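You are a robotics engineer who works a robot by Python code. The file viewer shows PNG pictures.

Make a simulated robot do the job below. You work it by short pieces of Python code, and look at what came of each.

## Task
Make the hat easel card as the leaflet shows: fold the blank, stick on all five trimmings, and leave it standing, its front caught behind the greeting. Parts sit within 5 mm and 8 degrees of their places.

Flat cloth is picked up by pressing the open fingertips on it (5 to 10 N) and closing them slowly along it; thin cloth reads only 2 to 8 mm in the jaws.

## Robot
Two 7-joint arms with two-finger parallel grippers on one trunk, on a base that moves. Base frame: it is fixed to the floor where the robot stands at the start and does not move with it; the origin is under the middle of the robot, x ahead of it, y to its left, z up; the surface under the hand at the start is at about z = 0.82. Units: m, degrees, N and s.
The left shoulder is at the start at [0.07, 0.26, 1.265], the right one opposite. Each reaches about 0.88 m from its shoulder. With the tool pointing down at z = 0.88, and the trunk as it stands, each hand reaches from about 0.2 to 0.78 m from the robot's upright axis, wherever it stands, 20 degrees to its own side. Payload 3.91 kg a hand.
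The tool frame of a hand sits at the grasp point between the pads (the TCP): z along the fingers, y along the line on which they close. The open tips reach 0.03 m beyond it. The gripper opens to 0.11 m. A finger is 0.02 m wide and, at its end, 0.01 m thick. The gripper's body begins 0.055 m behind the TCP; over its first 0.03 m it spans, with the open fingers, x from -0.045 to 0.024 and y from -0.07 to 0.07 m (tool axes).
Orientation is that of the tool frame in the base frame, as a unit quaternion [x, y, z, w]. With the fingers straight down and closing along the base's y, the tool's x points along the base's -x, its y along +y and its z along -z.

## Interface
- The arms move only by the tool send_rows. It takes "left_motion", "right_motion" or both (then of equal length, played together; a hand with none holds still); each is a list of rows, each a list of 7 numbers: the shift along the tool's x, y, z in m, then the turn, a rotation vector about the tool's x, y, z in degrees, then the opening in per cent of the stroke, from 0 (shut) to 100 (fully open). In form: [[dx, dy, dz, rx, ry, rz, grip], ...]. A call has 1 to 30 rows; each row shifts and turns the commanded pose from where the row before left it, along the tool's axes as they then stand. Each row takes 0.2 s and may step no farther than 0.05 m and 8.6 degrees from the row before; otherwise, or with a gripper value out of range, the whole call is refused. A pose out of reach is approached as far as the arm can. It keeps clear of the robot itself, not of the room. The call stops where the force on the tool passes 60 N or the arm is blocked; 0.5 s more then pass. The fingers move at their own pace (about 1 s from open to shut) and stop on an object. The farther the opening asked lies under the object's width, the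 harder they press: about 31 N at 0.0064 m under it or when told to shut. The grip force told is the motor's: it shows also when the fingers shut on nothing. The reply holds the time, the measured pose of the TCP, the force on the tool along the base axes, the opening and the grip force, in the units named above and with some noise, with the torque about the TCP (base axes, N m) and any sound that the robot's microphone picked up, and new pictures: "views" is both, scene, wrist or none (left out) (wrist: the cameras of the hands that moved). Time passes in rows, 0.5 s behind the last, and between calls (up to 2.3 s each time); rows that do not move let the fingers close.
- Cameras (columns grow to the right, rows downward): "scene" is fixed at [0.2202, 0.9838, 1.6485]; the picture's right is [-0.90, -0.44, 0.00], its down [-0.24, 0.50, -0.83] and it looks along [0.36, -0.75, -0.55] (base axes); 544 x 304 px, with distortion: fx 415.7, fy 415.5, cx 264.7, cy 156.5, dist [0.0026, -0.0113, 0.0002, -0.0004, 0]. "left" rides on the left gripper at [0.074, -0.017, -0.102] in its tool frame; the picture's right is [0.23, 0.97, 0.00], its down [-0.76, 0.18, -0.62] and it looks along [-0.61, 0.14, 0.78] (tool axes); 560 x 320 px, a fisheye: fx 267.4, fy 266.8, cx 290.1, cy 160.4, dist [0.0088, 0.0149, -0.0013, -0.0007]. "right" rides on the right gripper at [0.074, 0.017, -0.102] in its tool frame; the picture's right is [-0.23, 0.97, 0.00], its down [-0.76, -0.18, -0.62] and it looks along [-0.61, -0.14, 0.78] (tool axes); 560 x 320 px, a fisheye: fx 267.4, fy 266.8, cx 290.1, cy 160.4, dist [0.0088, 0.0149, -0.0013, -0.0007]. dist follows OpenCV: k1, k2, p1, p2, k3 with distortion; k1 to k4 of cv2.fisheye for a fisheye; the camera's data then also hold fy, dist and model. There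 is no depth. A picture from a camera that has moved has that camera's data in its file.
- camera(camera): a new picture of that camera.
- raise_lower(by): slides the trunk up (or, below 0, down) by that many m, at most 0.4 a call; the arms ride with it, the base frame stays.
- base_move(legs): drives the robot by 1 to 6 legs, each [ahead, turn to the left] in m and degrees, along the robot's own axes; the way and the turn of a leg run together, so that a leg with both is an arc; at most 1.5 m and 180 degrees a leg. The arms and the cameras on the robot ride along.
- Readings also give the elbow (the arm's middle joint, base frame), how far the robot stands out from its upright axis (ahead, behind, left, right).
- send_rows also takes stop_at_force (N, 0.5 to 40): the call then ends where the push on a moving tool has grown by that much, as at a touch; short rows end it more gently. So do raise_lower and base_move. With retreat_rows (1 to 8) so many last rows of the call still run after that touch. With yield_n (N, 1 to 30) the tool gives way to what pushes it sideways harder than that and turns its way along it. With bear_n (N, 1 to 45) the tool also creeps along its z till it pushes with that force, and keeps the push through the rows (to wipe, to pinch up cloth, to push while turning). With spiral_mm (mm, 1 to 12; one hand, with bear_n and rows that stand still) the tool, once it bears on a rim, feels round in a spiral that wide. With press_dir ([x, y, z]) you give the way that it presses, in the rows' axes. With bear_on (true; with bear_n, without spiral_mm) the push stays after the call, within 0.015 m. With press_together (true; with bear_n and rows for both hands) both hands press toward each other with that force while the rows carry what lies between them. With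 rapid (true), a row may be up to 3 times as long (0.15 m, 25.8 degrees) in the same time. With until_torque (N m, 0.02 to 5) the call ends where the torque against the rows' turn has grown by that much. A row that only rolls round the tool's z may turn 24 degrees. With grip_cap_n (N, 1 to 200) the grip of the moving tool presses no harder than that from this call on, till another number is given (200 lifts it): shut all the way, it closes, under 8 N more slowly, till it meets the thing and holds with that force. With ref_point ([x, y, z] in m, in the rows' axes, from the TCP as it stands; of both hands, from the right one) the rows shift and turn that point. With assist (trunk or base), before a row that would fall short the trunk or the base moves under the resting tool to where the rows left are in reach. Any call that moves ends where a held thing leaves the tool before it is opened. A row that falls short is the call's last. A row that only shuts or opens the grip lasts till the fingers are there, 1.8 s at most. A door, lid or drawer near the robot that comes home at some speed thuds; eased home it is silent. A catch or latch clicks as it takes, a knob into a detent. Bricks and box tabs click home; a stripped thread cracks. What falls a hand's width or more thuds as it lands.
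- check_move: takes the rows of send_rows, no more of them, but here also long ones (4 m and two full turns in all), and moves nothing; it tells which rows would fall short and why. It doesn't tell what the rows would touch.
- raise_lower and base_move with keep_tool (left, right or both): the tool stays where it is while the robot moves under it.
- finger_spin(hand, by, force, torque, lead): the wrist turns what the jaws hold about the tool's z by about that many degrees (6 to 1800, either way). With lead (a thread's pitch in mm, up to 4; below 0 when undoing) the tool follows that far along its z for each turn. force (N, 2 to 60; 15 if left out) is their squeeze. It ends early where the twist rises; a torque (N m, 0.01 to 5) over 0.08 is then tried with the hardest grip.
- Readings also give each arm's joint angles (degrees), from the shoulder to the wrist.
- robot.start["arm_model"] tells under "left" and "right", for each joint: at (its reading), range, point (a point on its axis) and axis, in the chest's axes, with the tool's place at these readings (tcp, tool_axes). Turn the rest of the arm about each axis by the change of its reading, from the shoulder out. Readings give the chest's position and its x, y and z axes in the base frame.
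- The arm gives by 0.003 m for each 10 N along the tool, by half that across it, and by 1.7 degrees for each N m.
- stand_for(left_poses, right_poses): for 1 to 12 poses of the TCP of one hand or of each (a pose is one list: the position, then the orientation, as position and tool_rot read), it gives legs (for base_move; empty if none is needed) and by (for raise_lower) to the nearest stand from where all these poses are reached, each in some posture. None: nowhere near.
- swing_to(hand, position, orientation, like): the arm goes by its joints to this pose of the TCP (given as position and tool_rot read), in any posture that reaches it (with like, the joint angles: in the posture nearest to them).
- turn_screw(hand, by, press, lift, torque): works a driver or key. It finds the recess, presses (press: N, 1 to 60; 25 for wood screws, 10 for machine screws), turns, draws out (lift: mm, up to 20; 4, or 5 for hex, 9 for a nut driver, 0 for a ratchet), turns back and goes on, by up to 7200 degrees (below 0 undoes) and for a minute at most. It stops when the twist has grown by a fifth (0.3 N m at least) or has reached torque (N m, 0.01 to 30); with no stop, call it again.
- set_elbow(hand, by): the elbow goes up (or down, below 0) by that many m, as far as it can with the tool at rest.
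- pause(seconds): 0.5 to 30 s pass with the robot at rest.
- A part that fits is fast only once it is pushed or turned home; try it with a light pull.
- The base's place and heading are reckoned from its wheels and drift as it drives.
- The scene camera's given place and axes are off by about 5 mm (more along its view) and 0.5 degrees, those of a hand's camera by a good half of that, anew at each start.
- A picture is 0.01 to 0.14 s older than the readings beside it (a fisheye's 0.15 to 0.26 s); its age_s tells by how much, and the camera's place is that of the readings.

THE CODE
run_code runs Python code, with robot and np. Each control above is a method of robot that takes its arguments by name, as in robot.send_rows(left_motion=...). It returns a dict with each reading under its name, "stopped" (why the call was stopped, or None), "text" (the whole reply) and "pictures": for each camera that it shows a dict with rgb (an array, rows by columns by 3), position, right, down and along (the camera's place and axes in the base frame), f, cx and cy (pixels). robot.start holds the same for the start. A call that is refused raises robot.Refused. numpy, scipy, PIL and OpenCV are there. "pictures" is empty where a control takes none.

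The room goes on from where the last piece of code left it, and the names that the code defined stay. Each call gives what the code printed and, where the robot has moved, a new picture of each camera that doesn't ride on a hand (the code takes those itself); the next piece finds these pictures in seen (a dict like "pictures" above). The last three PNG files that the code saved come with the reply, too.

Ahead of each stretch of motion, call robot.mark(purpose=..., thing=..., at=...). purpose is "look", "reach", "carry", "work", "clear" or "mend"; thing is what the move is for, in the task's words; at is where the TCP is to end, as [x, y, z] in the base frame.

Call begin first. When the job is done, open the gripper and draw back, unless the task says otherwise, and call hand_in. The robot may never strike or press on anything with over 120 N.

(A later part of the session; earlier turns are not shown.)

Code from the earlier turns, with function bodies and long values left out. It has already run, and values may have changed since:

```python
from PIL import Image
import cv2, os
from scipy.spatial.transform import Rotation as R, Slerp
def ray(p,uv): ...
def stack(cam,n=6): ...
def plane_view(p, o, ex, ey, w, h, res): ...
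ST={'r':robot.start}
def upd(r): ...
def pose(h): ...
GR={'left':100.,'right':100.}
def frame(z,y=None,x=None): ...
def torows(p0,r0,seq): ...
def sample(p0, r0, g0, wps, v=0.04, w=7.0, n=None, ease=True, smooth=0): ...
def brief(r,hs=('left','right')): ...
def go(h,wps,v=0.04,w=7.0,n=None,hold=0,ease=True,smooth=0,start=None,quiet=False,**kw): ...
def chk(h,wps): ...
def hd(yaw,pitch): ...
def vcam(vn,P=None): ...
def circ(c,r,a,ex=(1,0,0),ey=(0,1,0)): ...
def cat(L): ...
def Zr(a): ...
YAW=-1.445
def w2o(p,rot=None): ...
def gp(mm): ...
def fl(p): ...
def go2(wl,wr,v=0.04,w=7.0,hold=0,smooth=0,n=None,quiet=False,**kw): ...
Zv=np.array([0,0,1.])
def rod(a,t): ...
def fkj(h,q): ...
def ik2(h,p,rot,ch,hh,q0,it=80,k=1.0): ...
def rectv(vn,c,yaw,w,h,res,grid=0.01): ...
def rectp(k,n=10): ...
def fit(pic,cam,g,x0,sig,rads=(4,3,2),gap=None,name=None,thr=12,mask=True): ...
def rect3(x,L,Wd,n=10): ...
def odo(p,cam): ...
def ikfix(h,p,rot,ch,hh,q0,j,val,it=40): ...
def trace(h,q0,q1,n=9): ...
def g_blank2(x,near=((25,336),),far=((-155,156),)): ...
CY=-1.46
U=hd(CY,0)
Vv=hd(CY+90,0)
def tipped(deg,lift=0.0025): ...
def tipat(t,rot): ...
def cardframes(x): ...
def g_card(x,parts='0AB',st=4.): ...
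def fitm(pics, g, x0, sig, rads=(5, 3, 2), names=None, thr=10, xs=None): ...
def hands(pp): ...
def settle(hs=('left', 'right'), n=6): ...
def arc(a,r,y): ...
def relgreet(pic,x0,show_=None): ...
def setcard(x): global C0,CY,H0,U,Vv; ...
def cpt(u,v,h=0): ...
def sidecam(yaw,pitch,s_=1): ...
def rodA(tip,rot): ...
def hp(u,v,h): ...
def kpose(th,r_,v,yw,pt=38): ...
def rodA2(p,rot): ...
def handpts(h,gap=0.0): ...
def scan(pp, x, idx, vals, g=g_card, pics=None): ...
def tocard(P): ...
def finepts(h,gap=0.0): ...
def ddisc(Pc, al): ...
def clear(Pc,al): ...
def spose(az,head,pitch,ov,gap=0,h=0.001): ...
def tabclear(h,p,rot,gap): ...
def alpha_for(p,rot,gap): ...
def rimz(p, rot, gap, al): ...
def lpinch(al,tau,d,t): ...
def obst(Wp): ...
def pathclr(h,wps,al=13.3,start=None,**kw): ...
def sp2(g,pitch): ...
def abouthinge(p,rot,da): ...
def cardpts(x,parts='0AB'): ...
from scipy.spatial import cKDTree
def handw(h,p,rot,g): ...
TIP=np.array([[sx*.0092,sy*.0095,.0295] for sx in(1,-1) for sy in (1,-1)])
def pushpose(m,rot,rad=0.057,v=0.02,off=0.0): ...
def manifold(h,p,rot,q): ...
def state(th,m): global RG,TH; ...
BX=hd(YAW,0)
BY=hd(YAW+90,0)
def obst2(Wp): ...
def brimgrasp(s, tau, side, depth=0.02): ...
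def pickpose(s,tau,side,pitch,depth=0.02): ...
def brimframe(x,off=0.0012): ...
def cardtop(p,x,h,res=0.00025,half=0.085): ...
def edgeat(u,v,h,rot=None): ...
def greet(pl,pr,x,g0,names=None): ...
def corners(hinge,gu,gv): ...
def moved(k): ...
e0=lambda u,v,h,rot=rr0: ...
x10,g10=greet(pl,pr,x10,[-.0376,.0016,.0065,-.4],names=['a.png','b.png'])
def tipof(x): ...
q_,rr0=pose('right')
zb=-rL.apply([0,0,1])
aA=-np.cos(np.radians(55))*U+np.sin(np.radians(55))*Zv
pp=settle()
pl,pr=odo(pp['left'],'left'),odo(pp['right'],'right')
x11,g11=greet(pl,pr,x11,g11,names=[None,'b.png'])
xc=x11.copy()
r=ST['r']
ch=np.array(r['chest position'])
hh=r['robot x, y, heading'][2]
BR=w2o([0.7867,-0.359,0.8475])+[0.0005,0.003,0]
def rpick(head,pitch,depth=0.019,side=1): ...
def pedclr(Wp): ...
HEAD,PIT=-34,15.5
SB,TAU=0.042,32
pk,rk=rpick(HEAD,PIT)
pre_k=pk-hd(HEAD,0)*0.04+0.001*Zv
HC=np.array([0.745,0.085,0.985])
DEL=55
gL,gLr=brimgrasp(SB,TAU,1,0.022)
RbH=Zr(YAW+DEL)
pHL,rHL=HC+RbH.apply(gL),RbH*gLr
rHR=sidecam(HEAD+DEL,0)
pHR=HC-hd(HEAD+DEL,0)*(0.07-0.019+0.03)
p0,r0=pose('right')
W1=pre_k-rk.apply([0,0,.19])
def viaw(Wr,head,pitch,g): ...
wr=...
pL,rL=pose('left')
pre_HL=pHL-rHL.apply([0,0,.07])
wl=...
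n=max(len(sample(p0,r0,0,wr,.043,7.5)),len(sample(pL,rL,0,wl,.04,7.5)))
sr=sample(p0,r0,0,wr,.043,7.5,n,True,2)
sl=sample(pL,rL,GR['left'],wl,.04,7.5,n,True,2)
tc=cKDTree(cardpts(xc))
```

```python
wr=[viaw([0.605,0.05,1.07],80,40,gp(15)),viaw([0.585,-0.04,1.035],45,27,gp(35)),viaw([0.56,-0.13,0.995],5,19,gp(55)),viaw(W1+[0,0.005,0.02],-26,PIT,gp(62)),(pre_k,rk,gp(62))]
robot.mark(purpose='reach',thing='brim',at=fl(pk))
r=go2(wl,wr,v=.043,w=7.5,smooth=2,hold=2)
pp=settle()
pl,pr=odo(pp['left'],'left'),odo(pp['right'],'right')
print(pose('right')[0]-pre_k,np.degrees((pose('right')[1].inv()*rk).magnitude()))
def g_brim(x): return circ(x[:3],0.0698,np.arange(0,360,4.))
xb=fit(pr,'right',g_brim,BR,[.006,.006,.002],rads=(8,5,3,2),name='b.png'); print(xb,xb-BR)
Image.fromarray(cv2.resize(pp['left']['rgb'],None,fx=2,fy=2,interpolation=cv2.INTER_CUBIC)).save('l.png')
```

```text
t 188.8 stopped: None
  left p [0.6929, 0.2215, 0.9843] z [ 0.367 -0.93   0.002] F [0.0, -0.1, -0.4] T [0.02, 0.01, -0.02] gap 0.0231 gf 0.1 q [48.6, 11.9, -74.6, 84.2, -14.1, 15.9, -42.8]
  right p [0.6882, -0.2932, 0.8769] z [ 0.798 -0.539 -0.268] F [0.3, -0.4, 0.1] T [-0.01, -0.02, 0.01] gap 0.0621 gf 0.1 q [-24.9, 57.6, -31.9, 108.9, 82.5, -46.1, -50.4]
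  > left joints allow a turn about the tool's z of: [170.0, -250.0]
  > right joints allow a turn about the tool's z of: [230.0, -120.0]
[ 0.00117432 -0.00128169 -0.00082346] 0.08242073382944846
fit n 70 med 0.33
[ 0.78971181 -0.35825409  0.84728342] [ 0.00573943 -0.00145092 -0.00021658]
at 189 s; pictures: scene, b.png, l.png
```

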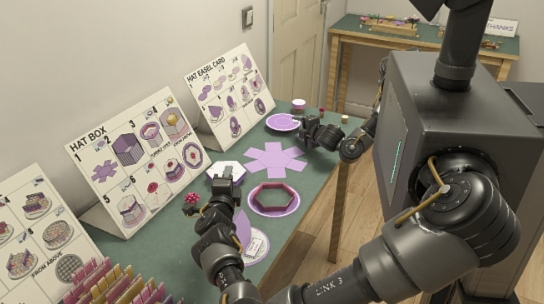

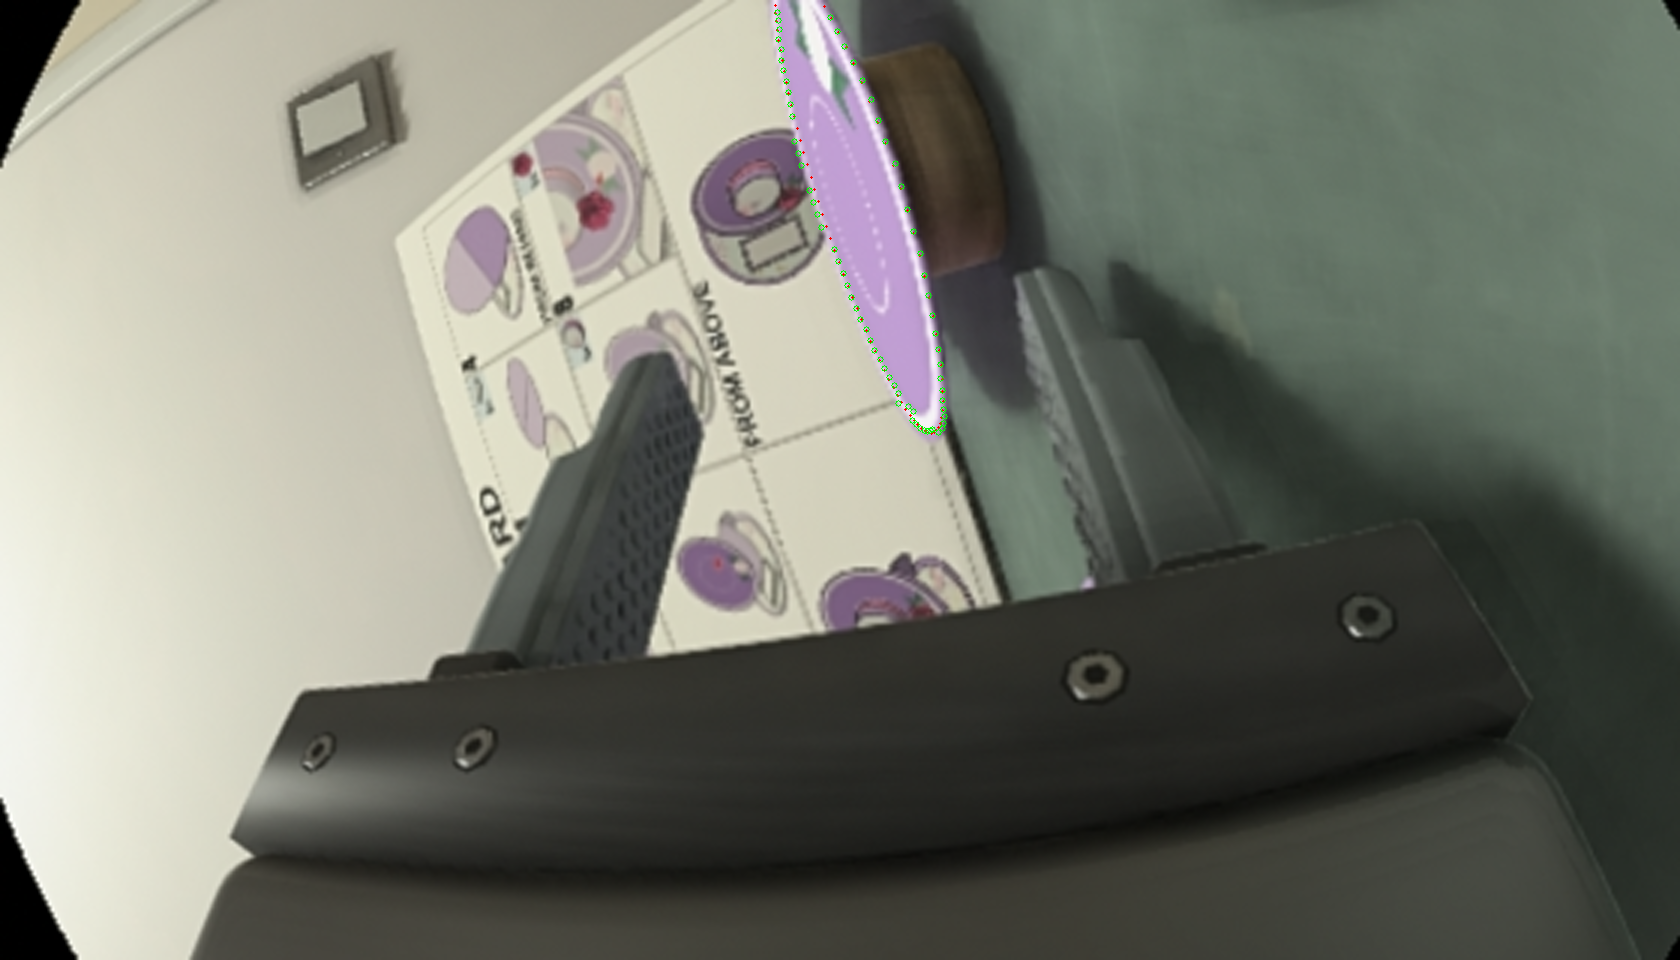

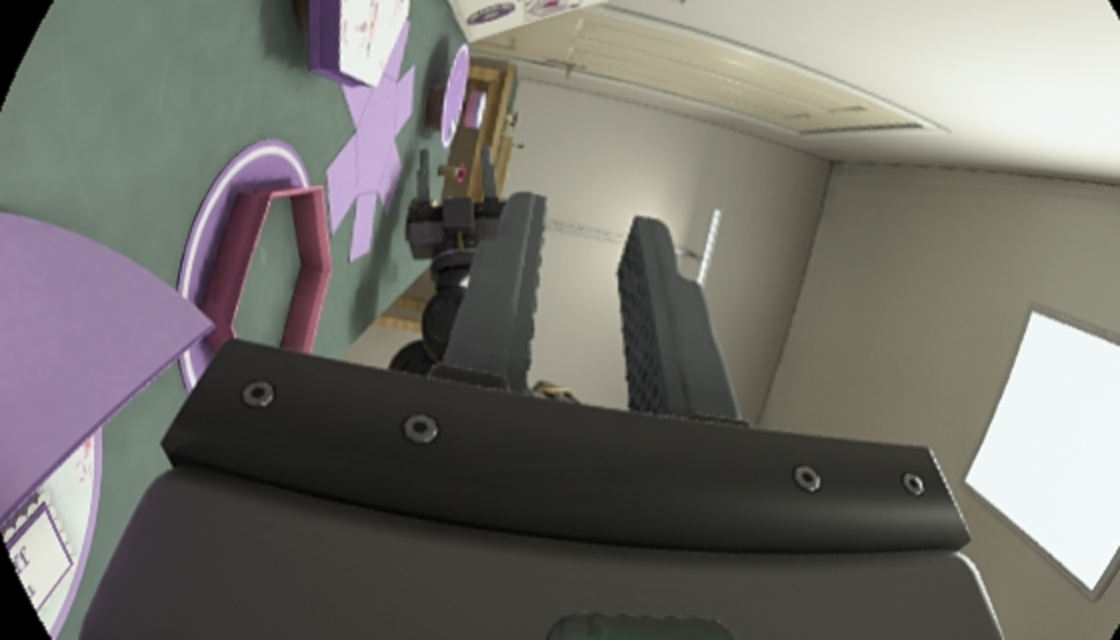

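```python
b0=np.array([0.7867,-0.359,0.8473]); res=0.00025
ims=[plane_view(vcam(k),b0+0.08*BX+0.08*BY,-BY,-BX,0.16,0.16,res) for k in ('R1','L1')]
ims.append(plane_view(pr,BR+0.08*BX+0.08*BY+[0,0,-.0002],-BY,-BX,0.16,0.16,res))
Image.fromarray(np.hstack(ims)).save('a.png')
for im in ims[:2]:
    g=im[...,1].astype(np.float32); pol=cv2.warpPolar(g,(320,360),(320,320),320,cv2.WARP_POLAR_LINEAR|cv2.INTER_LINEAR); prof=np.median(pol,0); d=np.gradient(prof)
    print('edges mm',[(round(i*.25,1),round(float(d[i]),1)) for i in range(100,315) if abs(d[i])>1.2 and abs(d[i])>=np.abs(d[i-3:i+4]).max()])
    yy,xx=np.mgrid[:640,:640]; m=(np.hypot(xx-445,yy-487)<62)&(im.min(2)>im.min(2)[480:495,438:452].mean()-25)
    n_,lab,st_,ce=cv2.connectedComponentsWithStats(m.astype(np.uint8)); i=lab[487,445]; u,v=0.08-ce[i][1]*res,0.08-ce[i][0]*res
    print('mark',u,v,np.hypot(u,v),np.degrees(np.arctan2(-v,-u)),'r',np.sqrt(st_[i,4]/np.pi)*res)
```

```text
edges mm [(30.0, 2.9), (32.8, -3.2), (63.5, 6.0), (68.2, -5.7)]
mark -0.04173356851095433 -0.03225705532862977 0.05274664310771635 37.70145084574176 r 0.01267779942083514
edges mm [(29.8, 1.9), (33.0, -2.0), (63.2, 5.5), (69.2, -7.6)]
mark -0.04209248202362609 -0.032518489984591684 0.05319049946924051 37.68783172117902 r 0.012447382740960451
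at 189 s; pictures: a.png
```

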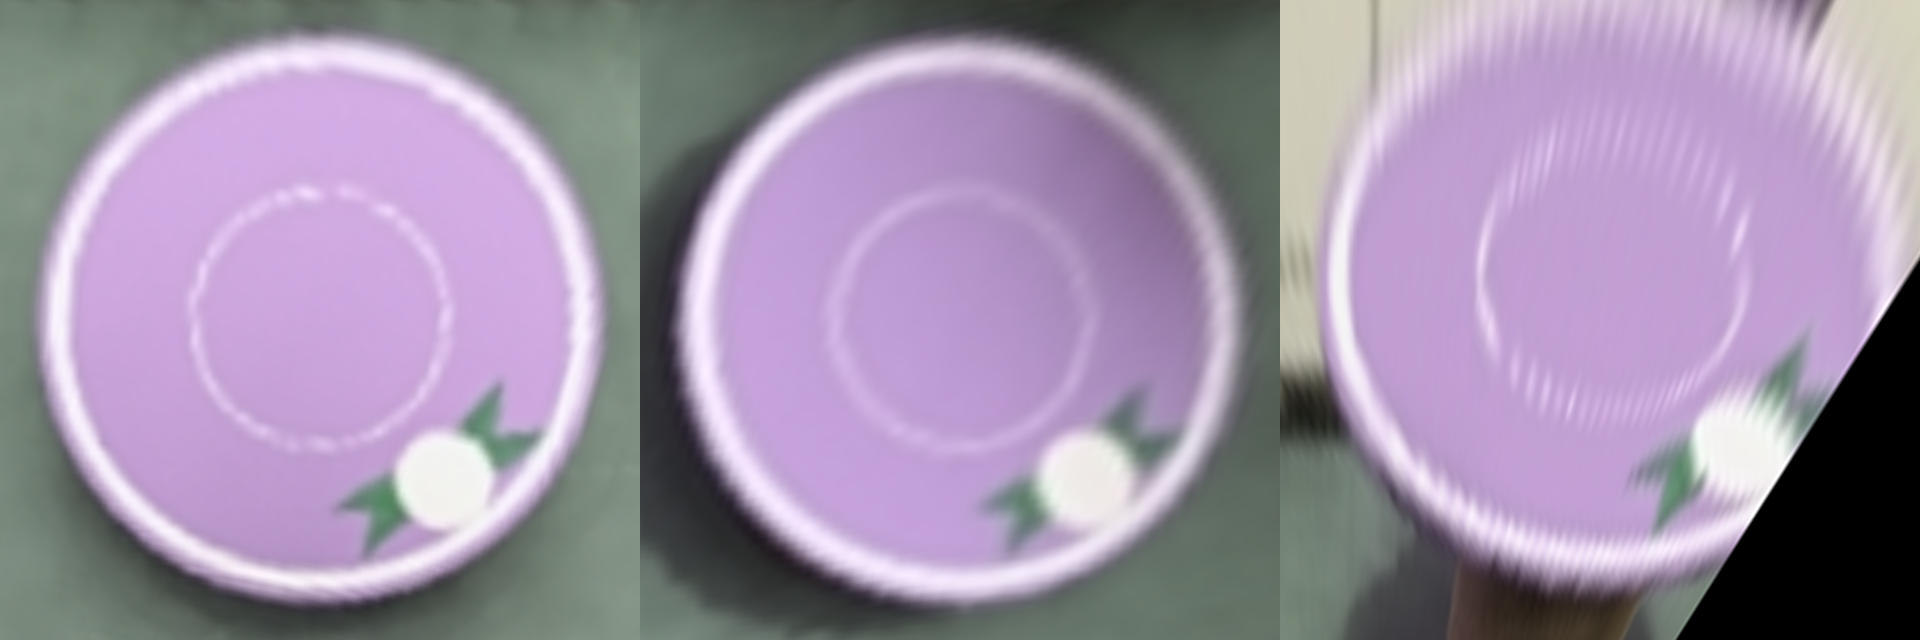

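```python
def g_brim2(x): return cat([circ(x[:3],0.0698,np.arange(0,360,4.)),circ(x[:3],0.0633,np.arange(0,360,4.))])
xb=fit(pr,'right',g_brim2,BR+[.002,0,.001],[.004,.004,.002],rads=(2.5,2,1.5,1.5),name='b.png',thr=8); print(xb,xb-BR)
```

```text
fit n 109 med 0.4
[ 0.78433145 -0.35734879  0.8486913 ] [ 0.00035907 -0.00054561  0.0011913 ]
at 189 s; pictures: b.png
```

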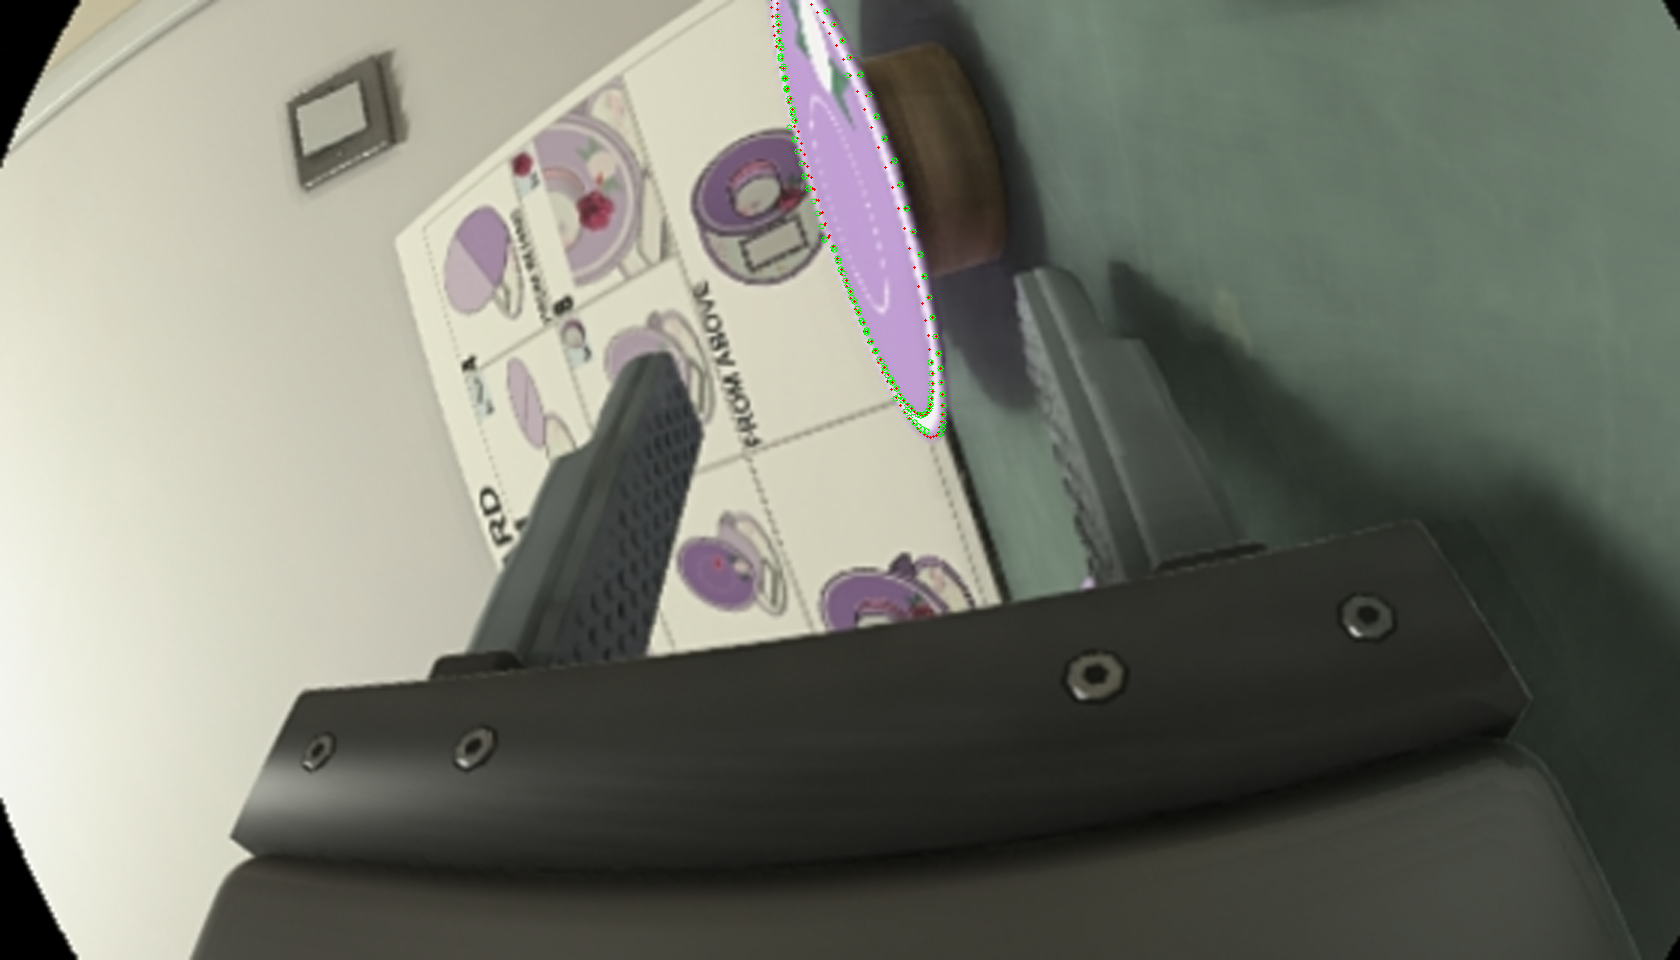

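```python
BR=BR+[.001,-.001,.0005]
pk,rk=rpick(HEAD,PIT,0.021); p0,r0=pose('right')
robot.mark(purpose='reach',thing='brim',at=fl(pk))
seq=sample(p0,r0,GR['right'],[(pk,rk,gp(62))],n=4)+[(pk,rk,gp(62)),(pk,rk,gp(46)),(pk,rk,gp(30)),(pk+.001*Zv,rk,gp(16)),(pk+.002*Zv,rk,gp(5)),(pk+.002*Zv,rk,0),(pk+.002*Zv,rk,0),(pk+.002*Zv,rk,0)]
r=upd(robot.send_rows(right_motion=torows(p0,r0,seq))); GR['right']=0; brief(r,('right',))
pp=settle(('right',)); pr=odo(pp['right'],'right')
p,rot=pose('right')
def g_inhand(p,rot):
    def g(z):
        T=rot*R.from_rotvec([z[3],0,z[4]],degrees=True)*frame([0,-1,0],x=[0,0,1]); c=p+rot.apply(z[:3])
        X,Tn=cat([circ([0,0,0],0.0698,np.arange(0,360,4.)),circ([0,0,0],0.0633,np.arange(0,360,4.))]); return T.apply(X)+c,T.apply(Tn)
    return g
zb=fit(pr,'right',g_inhand(p,rot),[0,0,.079,0,0],[.004,.001,.004,1,1],rads=(5,3,2),name='b.png',thr=8); print(zb)
```

```text
t 193.0 stopped: None
  right p [0.7231, -0.3156, 0.8804] z [ 0.801 -0.536 -0.266] F [0.0, 0.4, 0.2] T [0.01, -0.03, -0.01] gap 0.0 gf 30.8 q [-26.7, 57.8, -22.2, 103.7, 67.5, -46.3, -40.8]
  > right joints allow a turn about the tool's z of: [300.0, -140.0]
fit n 55 med 0.22
[ 0.00282088 -0.00017085  0.07876887  0.66814235 -0.21729129]
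at 193 s; pictures: scene, b.png
```

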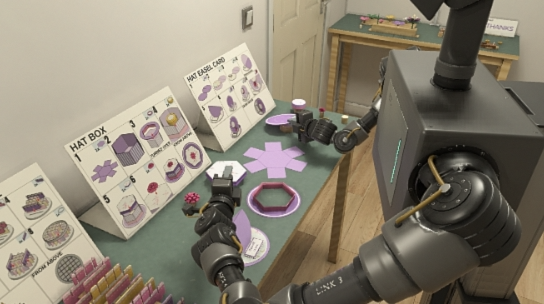

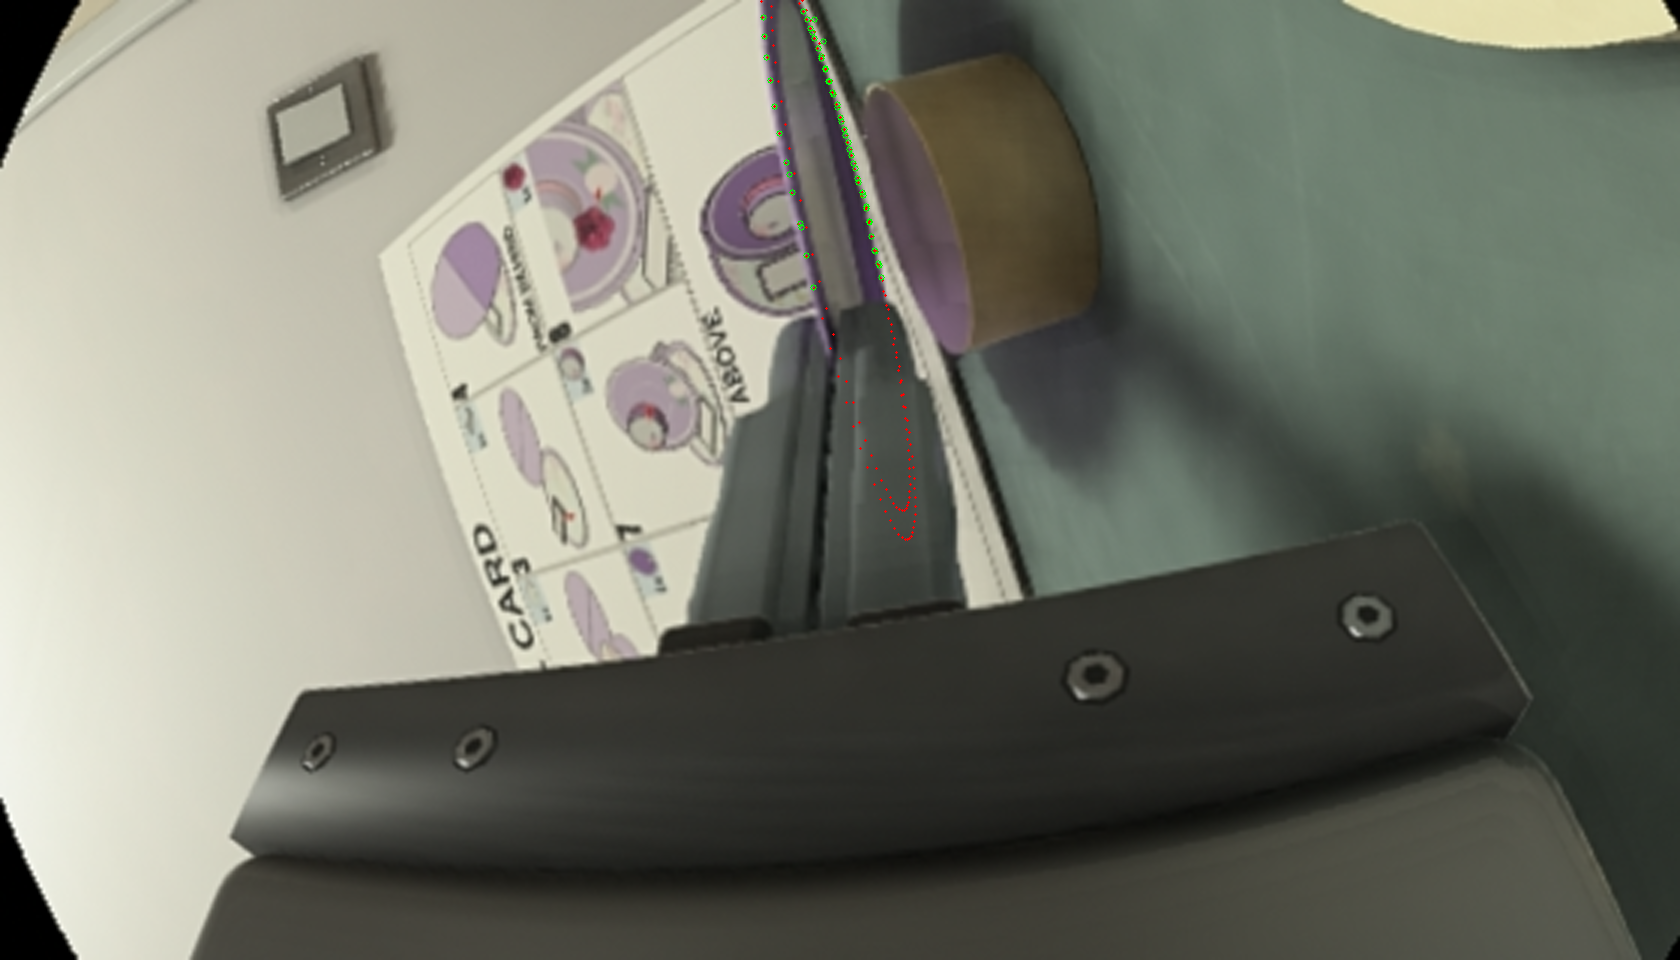

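```python
def onplane(pic,uv,o,n):
    d=ray(pic,uv)[0]; return pic['position']+d*((o-pic['position'])@n)/(d@n)
yv=rot.apply([0,1,0])
for uv in [(831,353),(820,315),(795,200),(775,100),(762,10)]:
    X=onplane(pr,np.array(uv)/3-1/3,p+yv*0.0,yv); print(uv,(rot.inv().apply(X-p)*1000).round(1))
im=plane_view(pr,p+rot.apply([-0.08,0.0005,0.165]),rot.apply([1,0,0]),rot.apply([0,0,-1]),0.16,0.17,0.00025)
im=im.copy(); cv2.circle(im,(320,int((0.165-0.079)/.00025)),280,(255,0,0),1)
Image.fromarray(im).save('a.png')
Image.fromarray(cv2.resize(pp['right']['rgb'][0:150,230:330],None,fx=7,fy=7,interpolation=cv2.INTER_CUBIC)).save('c.png')
```

```text
(831, 353) [10.1 -0.  12.6]
(820, 315) [16.8 -0.  13. ]
(795, 200) [33.3  0.  20.8]
(775, 100) [47.9  0.  29.2]
(762, 10) [61.7 -0.  42.5]
at 193 s; pictures: a.png, c.png
```

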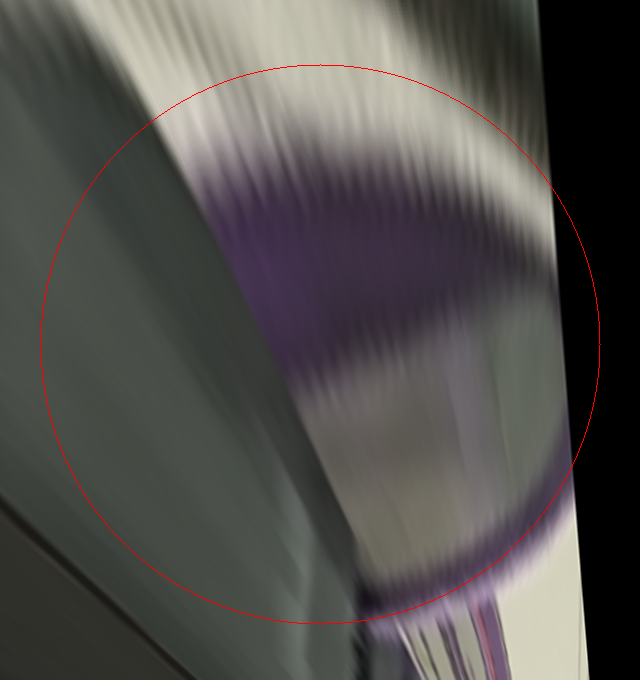

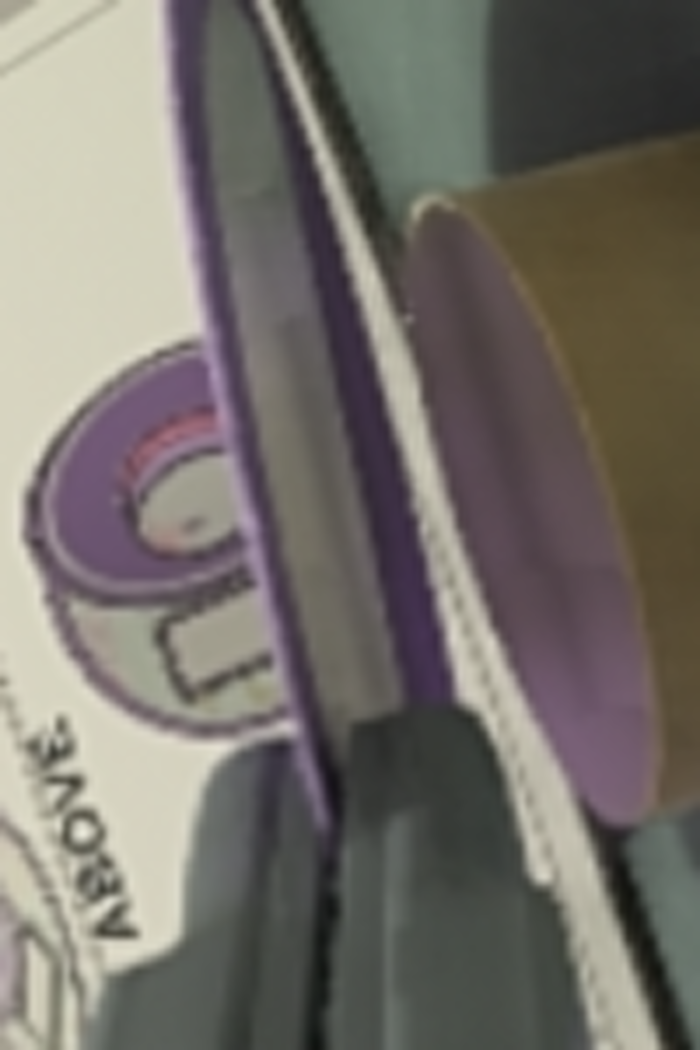

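```python
CB=np.array([0.0,0,0.0815])
p0,r0=pose('right'); pHR=HC-rHR.apply(CB)
def viac(c,head,pitch): rot=sidecam(head,pitch); return np.array(c)-rot.apply(CB),rot,0
c0=p0+r0.apply(CB)
wr=[viac(c0+[-.004,.003,.03],HEAD,12),viac([0.775,-0.27,0.945],-22,6),viac([0.76,-0.08,0.98],3,1),(pHR,rHR,0)]
chk('right',wr)
BP=np.vstack([circ([0,0,0],rr,np.arange(0,360,8.))[0] for rr in (0.07,0.04)])
LW=handw('left',*pose('left'),.024)
for p_,r_,g in sample(p0,r0,0,wr,.04,7,smooth=2):
    Wb=p_+r_.apply(CB+BP[:,[0,2,1]]); Wr=handw('right',p_,r_,0); o=obst2(np.vstack([Wb,Wr])); print(p_.round(3),o['table'],o['leaf'],o['lid'],o['ring'],pedclr(np.vstack([Wb,Wr])),round(cKDTree(LW).query(Wb)[0].min()*1000))
robot.mark(purpose='carry',thing='brim',at=fl(pHR))
r=go('right',wr,v=.04,w=7,smooth=2,hold=2)
pp=settle(); pl,pr=odo(pp['left'],'left'),odo(pp['right'],'right'); sco=odo(stack('scene',6),'scene')
p,rot=pose('right'); print(p-pHR,pose('left')[0]-pre_HL)
def g_inh2(p,rot,rads=(0.0698,)):
    def g(z):
        T=rot*R.from_rotvec([z[3],0,z[4]],degrees=True)*frame([0,-1,0],x=[0,0,1]); c=p+rot.apply(z[:3])
        X,Tn=cat([circ([0,0,0],rr,np.arange(0,360,4.)) for rr in rads]); return T.apply(X)+c,T.apply(Tn)
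    return g
zb=fit(pl,'left',g_inh2(p,rot),[0,0,.0815,0,0],[.003,.0015,.003,1,1],rads=(5,3,2),name='a.png',thr=8); print(zb)
zs=fit(sco,'scene',g_inh2(p,rot),[0,0,.0815,0,0],[.003,.0015,.003,1,1],rads=(3,2),name='b.png',thr=8); print(zs)
```

```text
every row is in reach
[ 0.718 -0.303  0.9  ] 37 64 226 150 [36, 152, 110, 62] 481
[ 0.711 -0.283  0.921] 55 80 219 154 [53, 166, 135, 90] 454
[ 0.704 -0.254  0.939] 70 95 205 153 [71, 186, 170, 131] 417
[ 0.698 -0.221  0.953] 82 108 175 138 [88, 209, 210, 175] 376
[ 0.693 -0.186  0.963] 90 117 145 122 [105, 233, 252, 220] 332
[ 0.688 -0.149  0.97 ] 96 126 121 104 [123, 259, 279, 265] 288
[ 0.683 -0.112  0.976] 101 135 110 89 [144, 285, 303, 311] 243
[ 0.679 -0.075  0.98 ] 104 143 112 80 [167, 310, 328, 349] 198
[ 0.676 -0.038  0.982] 106 149 115 80 [193, 336, 356, 373] 154
[ 0.673 -0.002  0.984] 107 155 115 81 [216, 361, 383, 397] 112
[0.671 0.03  0.984] 108 160 114 81 [234, 384, 403, 418] 75
[0.669 0.056 0.985] 108 163 115 82 [254, 405, 423, 438] 48
t 196.1 stopped: None
  right p [0.6687, 0.0561, 0.983] z [ 0.933  0.36  -0.002] F [0.0, -0.1, 0.0] T [0.03, -0.01, 0.03] gap 0.0 gf 30.5 q [-19.8, 39.4, -32.6, 135.3, 44.2, -17.2, -80.4]
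  > right joints allow a turn about the tool's z of: [250.0, -90.0]
[-0.0006032   0.00054699 -0.0023    ] [-0.00345545 -0.0024479  -0.00081   ]
fit n 56 med 0.37
[ 0.00016785 -0.00146413  0.08457594 -0.62778742 -1.06828966]
fit n 85 med 0.1
[ 0.00135385 -0.00042595  0.08455069  0.05018629 -0.18931365]
at 196 s; pictures: scene, a.png, b.png
```

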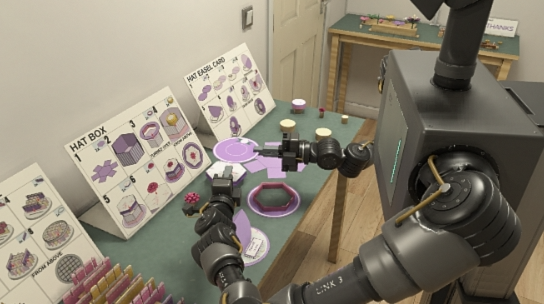

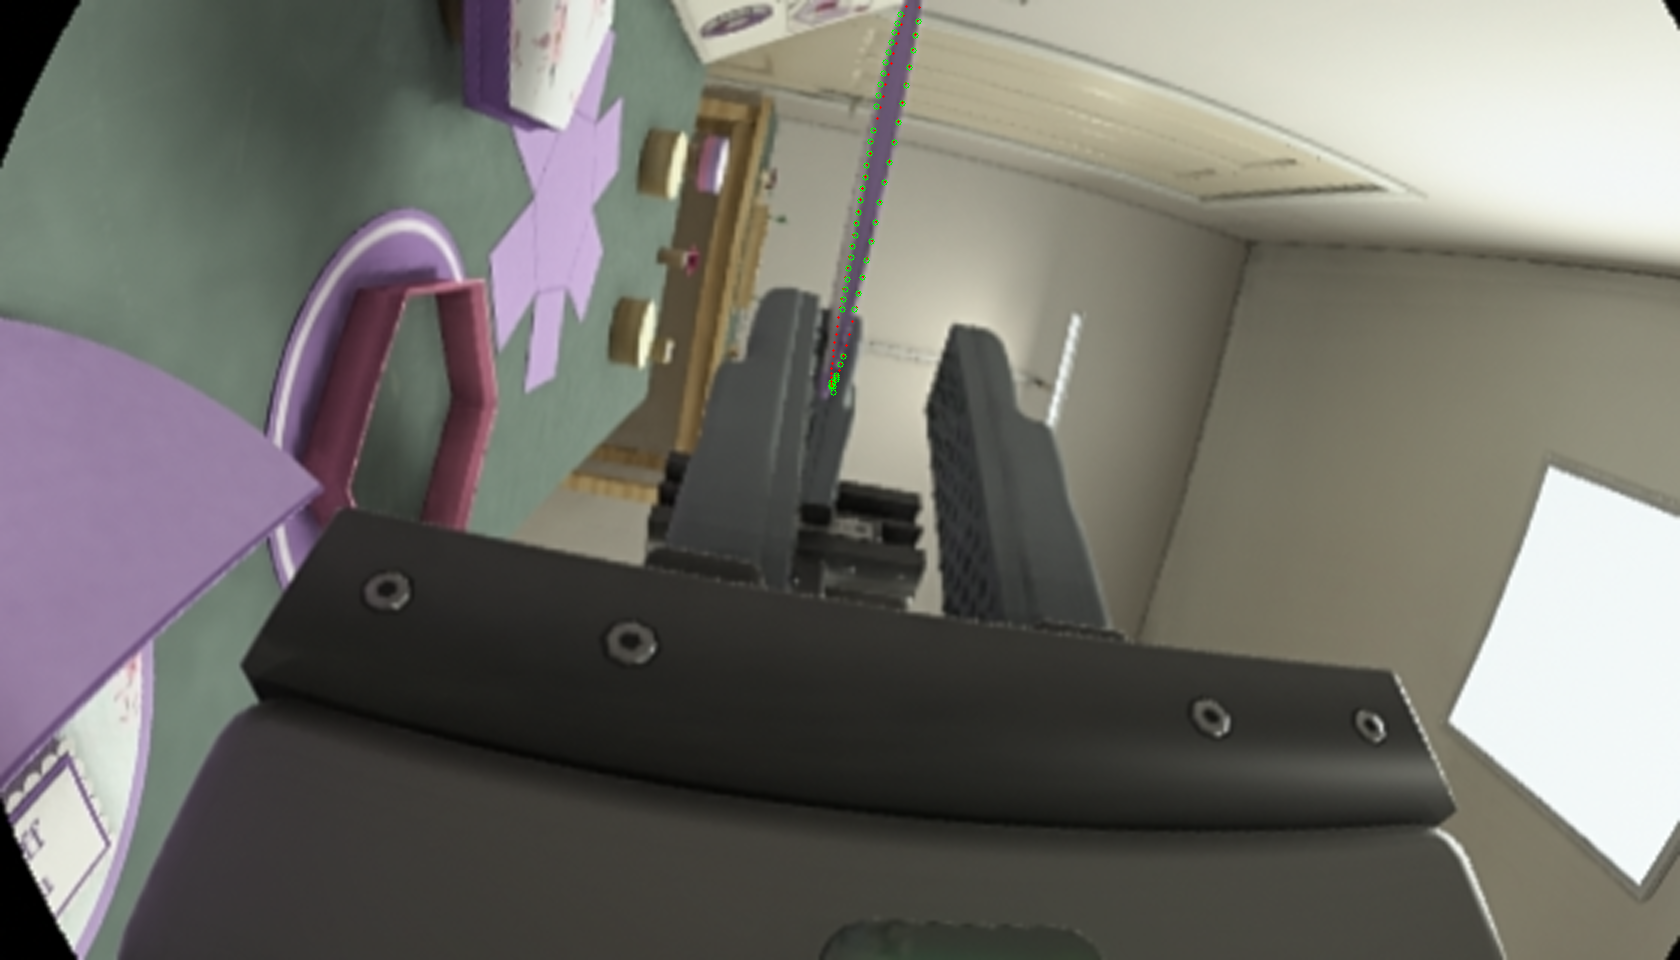

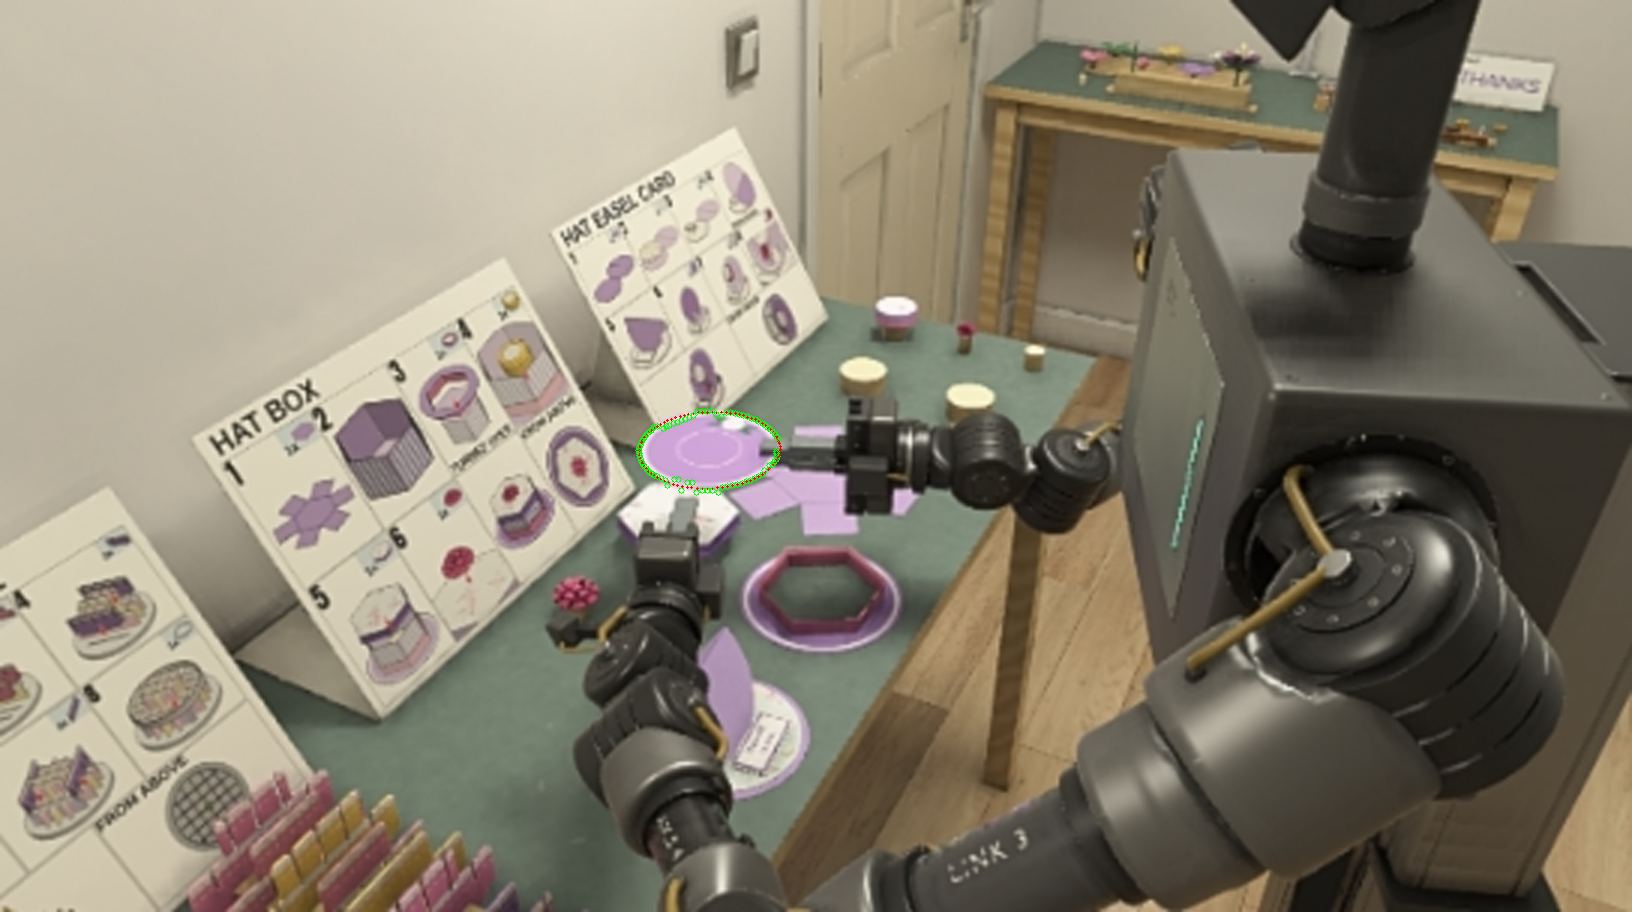

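```python
cB=p+rot.apply([0.0007,-0.0009,0.0835]); hR=np.degrees(np.arctan2(*rot.apply([0,0,1])[[1,0]])); RbH=Zr(YAW+hR-HEAD)
# white mark seen by the scene camera
im=plane_view(sco,cB+RbH.apply([.08,.08,0]),RbH.apply([0,-1,0]),RbH.apply([-1,0,0]),.16,.16,.00025).copy(); cv2.circle(im,(443,479),48,(255,0,0),1); cv2.circle(im,(320,320),280,(255,0,0),1); Image.fromarray(im).save('c.png')
pHL,rHL=cB+RbH.apply(gL),RbH*gLr
robot.mark(purpose='reach',thing='brim (take it over from the right hand)',at=fl(pHL))
r=go('left',[(pHL-rHL.apply([0,0,.025]),rHL,gp(20)),(pHL,rHL,gp(16))],v=.02,hold=1)
pL,rL=pose('left'); print('left in brim',RbH.inv().apply(pL-cB)*1000,gL*1000)
r=upd(robot.send_rows(left_motion=[[0,0,0,0,0,0,gp(7)],[0,0,0,0,0,0,0],[0,0,0,0,0,0,0]])); GR['left']=0; brief(r)
pp=settle()
Image.fromarray(cv2.resize(pp['left']['rgb'],None,fx=2,fy=2,interpolation=cv2.INTER_CUBIC)).save('l.png')
```

```text
t 198.0 stopped: None
  left p [0.7256, 0.1617, 0.9838] z [ 0.364 -0.931  0.004] F [1.1, -0.5, -0.1] T [0.02, 0.02, 0.0] gap 0.0157 gf 0.1 q [50.1, 1.3, -75.6, 72.3, -13.5, 17.1, -44.2]
  > left joints allow a turn about the tool's z of: [180.0, -180.0]
left in brim [48.79461096 61.93900711  0.48499356] [46.23935411 62.78438477  0.        ]
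t 199.2 stopped: None
  left p [0.725, 0.1619, 0.9832] z [ 0.363 -0.932  0.001] F [0.6, -0.2, -0.5] T [0.01, -0.1, 0.0] gap 0.0 gf 29.6 q [50.1, 1.4, -75.6, 72.3, -13.5, 17.2, -44.4]
  right p [0.6688, 0.0563, 0.9834] z [ 0.933  0.361 -0.   ] F [0.7, -0.6, 1.6] T [0.13, -0.01, -0.04] gap 0.0 gf 30.3 q [-19.8, 39.4, -32.6, 135.3, 44.2, -17.1, -80.2]
  > left joints allow a turn about the tool's z of: [180.0, -180.0]
at 199 s; pictures: scene, c.png, l.png
```

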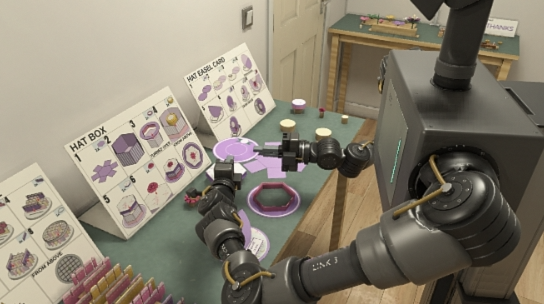

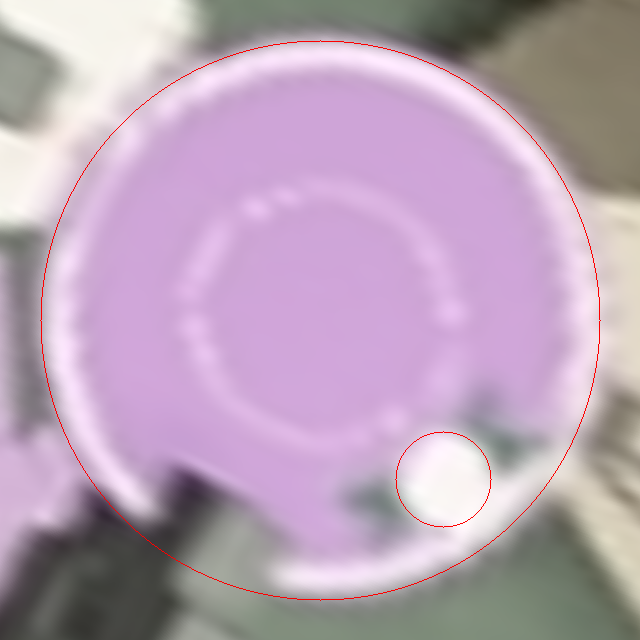

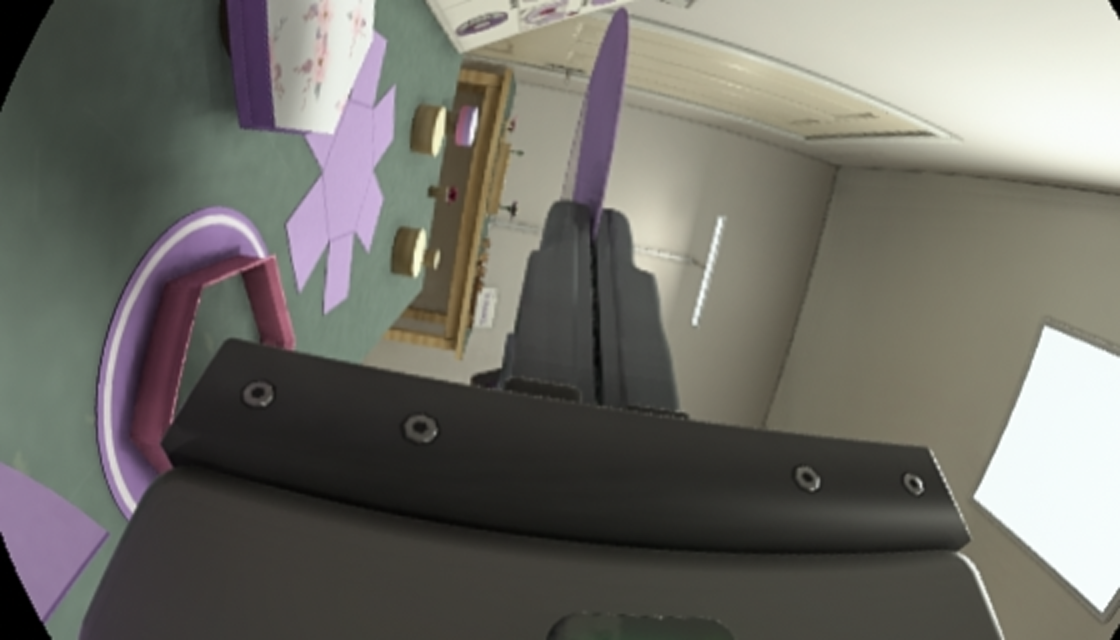

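```python
pL,rL=pose('left'); p0,r0=pose('right')
BL_t=rL.inv().apply(cB-pL); BL_t[1]=0; BL_r=rL.inv()*RbH; print(BL_t,BL_r.as_matrix().round(3))
setcard(xc); cT,RT=brimframe(xc,0.0015); nB=RT.apply([0,0,1]); bB=RT.apply([1,0,0]); print(cT,nB)
def lfor(c,Rb): rot=Rb*BL_r.inv(); return np.array(c)-rot.apply(BL_t),rot,0
slp=Slerp([0,1],R.concatenate([RbH,RT]))
c1=cB-rL.apply([0,0,.028])+0.004*r0.apply([0,0,1])
wl=[lfor(c1,RbH),lfor([0.70,0.20,0.985],slp(.4)),lfor(cT+nB*0.05+bB*0.035,slp(.9)),lfor(cT+nB*0.018+bB*0.004,RT)]
RP=sidecam(CY+55,45); wv=RP.apply(TIP); kk=wv@nB; cR=wv[kk.argmin()]; print('corner',RP.inv().apply(cR),kk.round(4))
press_p=cT-bB*0.022+nB*0.0007-cR
view_p=press_p+nB*0.022-RP.apply([0,0,.045])
wr=[(p0-r0.apply([0,0,.018]),r0,gp(16)),(np.array([0.62,0.08,0.965]),sidecam(38,14),gp(12)),(np.array([0.585,0.15,0.945]),sidecam(58,34),gp(4)),(view_p,RP,0)]
chk('left',wl+[lfor(cT,RT)]); chk('right',wr+[(press_p,RP,None)])
sl=[(pL,rL,0)]*2+sample(pL,rL,0,wl[:1],n=2,ease=False)+sample(*wl[0][:2],0,wl[1:],n=14,smooth=2)
sr=[(p0,r0,gp(9)),(p0,r0,gp(16))]+sample(p0,r0,gp(16),wr[:1],n=2,ease=False)+[wr[0]]*2+sample(*wr[0][:2],gp(16),wr[1:],n=12,smooth=2)
BP=np.vstack([circ([0,0,0],rr,np.arange(0,360,3.))[0] for rr in np.arange(0.005,0.0701,0.005)]); tc=cKDTree(cardpts(xc))
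for a,b in zip(sl,sr):
    Wl=handw('left',a[0],a[1],0); Wr=handw('right',b[0],b[1],b[2]*.0011); Wb=a[0]+a[1].apply(BL_t+BL_r.apply(BP)); o=obst2(Wr); ol=obst2(Wl); tr=cKDTree(Wr)
    print(b[0].round(3),'R: card',round(tc.query(Wr)[0].min()*1000),'brim',round(tr.query(Wb)[0].min()*1000),'ring',o['ring'],'| L: card',round(tc.query(Wl)[0].min()*1000),'rack',ol['rack'],'brim-card',round(tc.query(Wb)[0].min()*1000),'hands',round(tr.query(Wl)[0].min()*1000))
print(robot.check_move(left_motion=torows(pL,rL,sl),right_motion=torows(p0,r0,sr))['text'])
```

```text
[-0.00776466  0.          0.07926787] [[ 0.847 -0.532  0.008]
 [-0.005  0.007  1.   ]
 [-0.532 -0.847  0.003]]
[0.65449876 0.28551519 0.88112234] [-0.75088954 -0.07120761  0.65657778]
corner [0.0092 0.0095 0.0295] [-0.0299 -0.0269 -0.0185 -0.0155]
every row is in reach
every row is in reach
[0.669 0.057 0.984] R: card 151 brim 4 ring 80 | L: card 46 rack 126 brim-card 130 hands 64
[0.669 0.057 0.984] R: card 151 brim 8 ring 80 | L: card 46 rack 126 brim-card 130 hands 64
[0.66  0.053 0.984] R: card 158 brim 8 ring 80 | L: card 46 rack 116 brim-card 123 hands 81
[0.652 0.05  0.984] R: card 164 brim 11 ring 80 | L: card 47 rack 108 brim-card 116 hands 99
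[0.652 0.05  0.984] R: card 164 brim 12 ring 80 | L: card 47 rack 101 brim-card 112 hands 108
[0.652 0.05  0.984] R: card 164 brim 16 ring 80 | L: card 47 rack 95 brim-card 106 hands 120
[0.646 0.056 0.98 ] R: card 156 brim 24 ring 79 | L: card 49 rack 87 brim-card 100 hands 129
[0.638 0.063 0.976] R: card 146 brim 32 ring 78 | L: card 51 rack 83 brim-card 95 hands 137
[0.63  0.071 0.971] R: card 136 brim 38 ring 78 | L: card 54 rack 81 brim-card 90 hands 145
[0.621 0.082 0.966] R: card 125 brim 43 ring 77 | L: card 56 rack 80 brim-card 84 hands 150
[0.613 0.094 0.961] R: card 115 brim 43 ring 78 | L: card 56 rack 78 brim-card 77 hands 150
[0.606 0.109 0.957] R: card 105 brim 42 ring 79 | L: card 56 rack 76 brim-card 69 hands 148
[0.598 0.124 0.952] R: card 98 brim 41 ring 80 | L: card 60 rack 75 brim-card 63 hands 146
[0.592 0.142 0.948] R: card 88 brim 37 ring 76 | L: card 67 rack 75 brim-card 58 hands 142
[0.589 0.166 0.945] R: card 75 brim 29 ring 77 | L: card 74 rack 74 brim-card 53 hands 132
[0.589 0.195 0.942] R: card 66 brim 24 ring 87 | L: card 64 rack 70 brim-card 45 hands 112
[0.591 0.223 0.94 ] R: card 62 brim 29 ring 91 | L: card 48 rack 62 brim-card 33 hands 90
[0.592 0.247 0.939] R: card 58 brim 39 ring 96 | L: card 31 rack 50 brim-card 20 hands 68
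every row is in reach
at 199 s; pictures: scene
```

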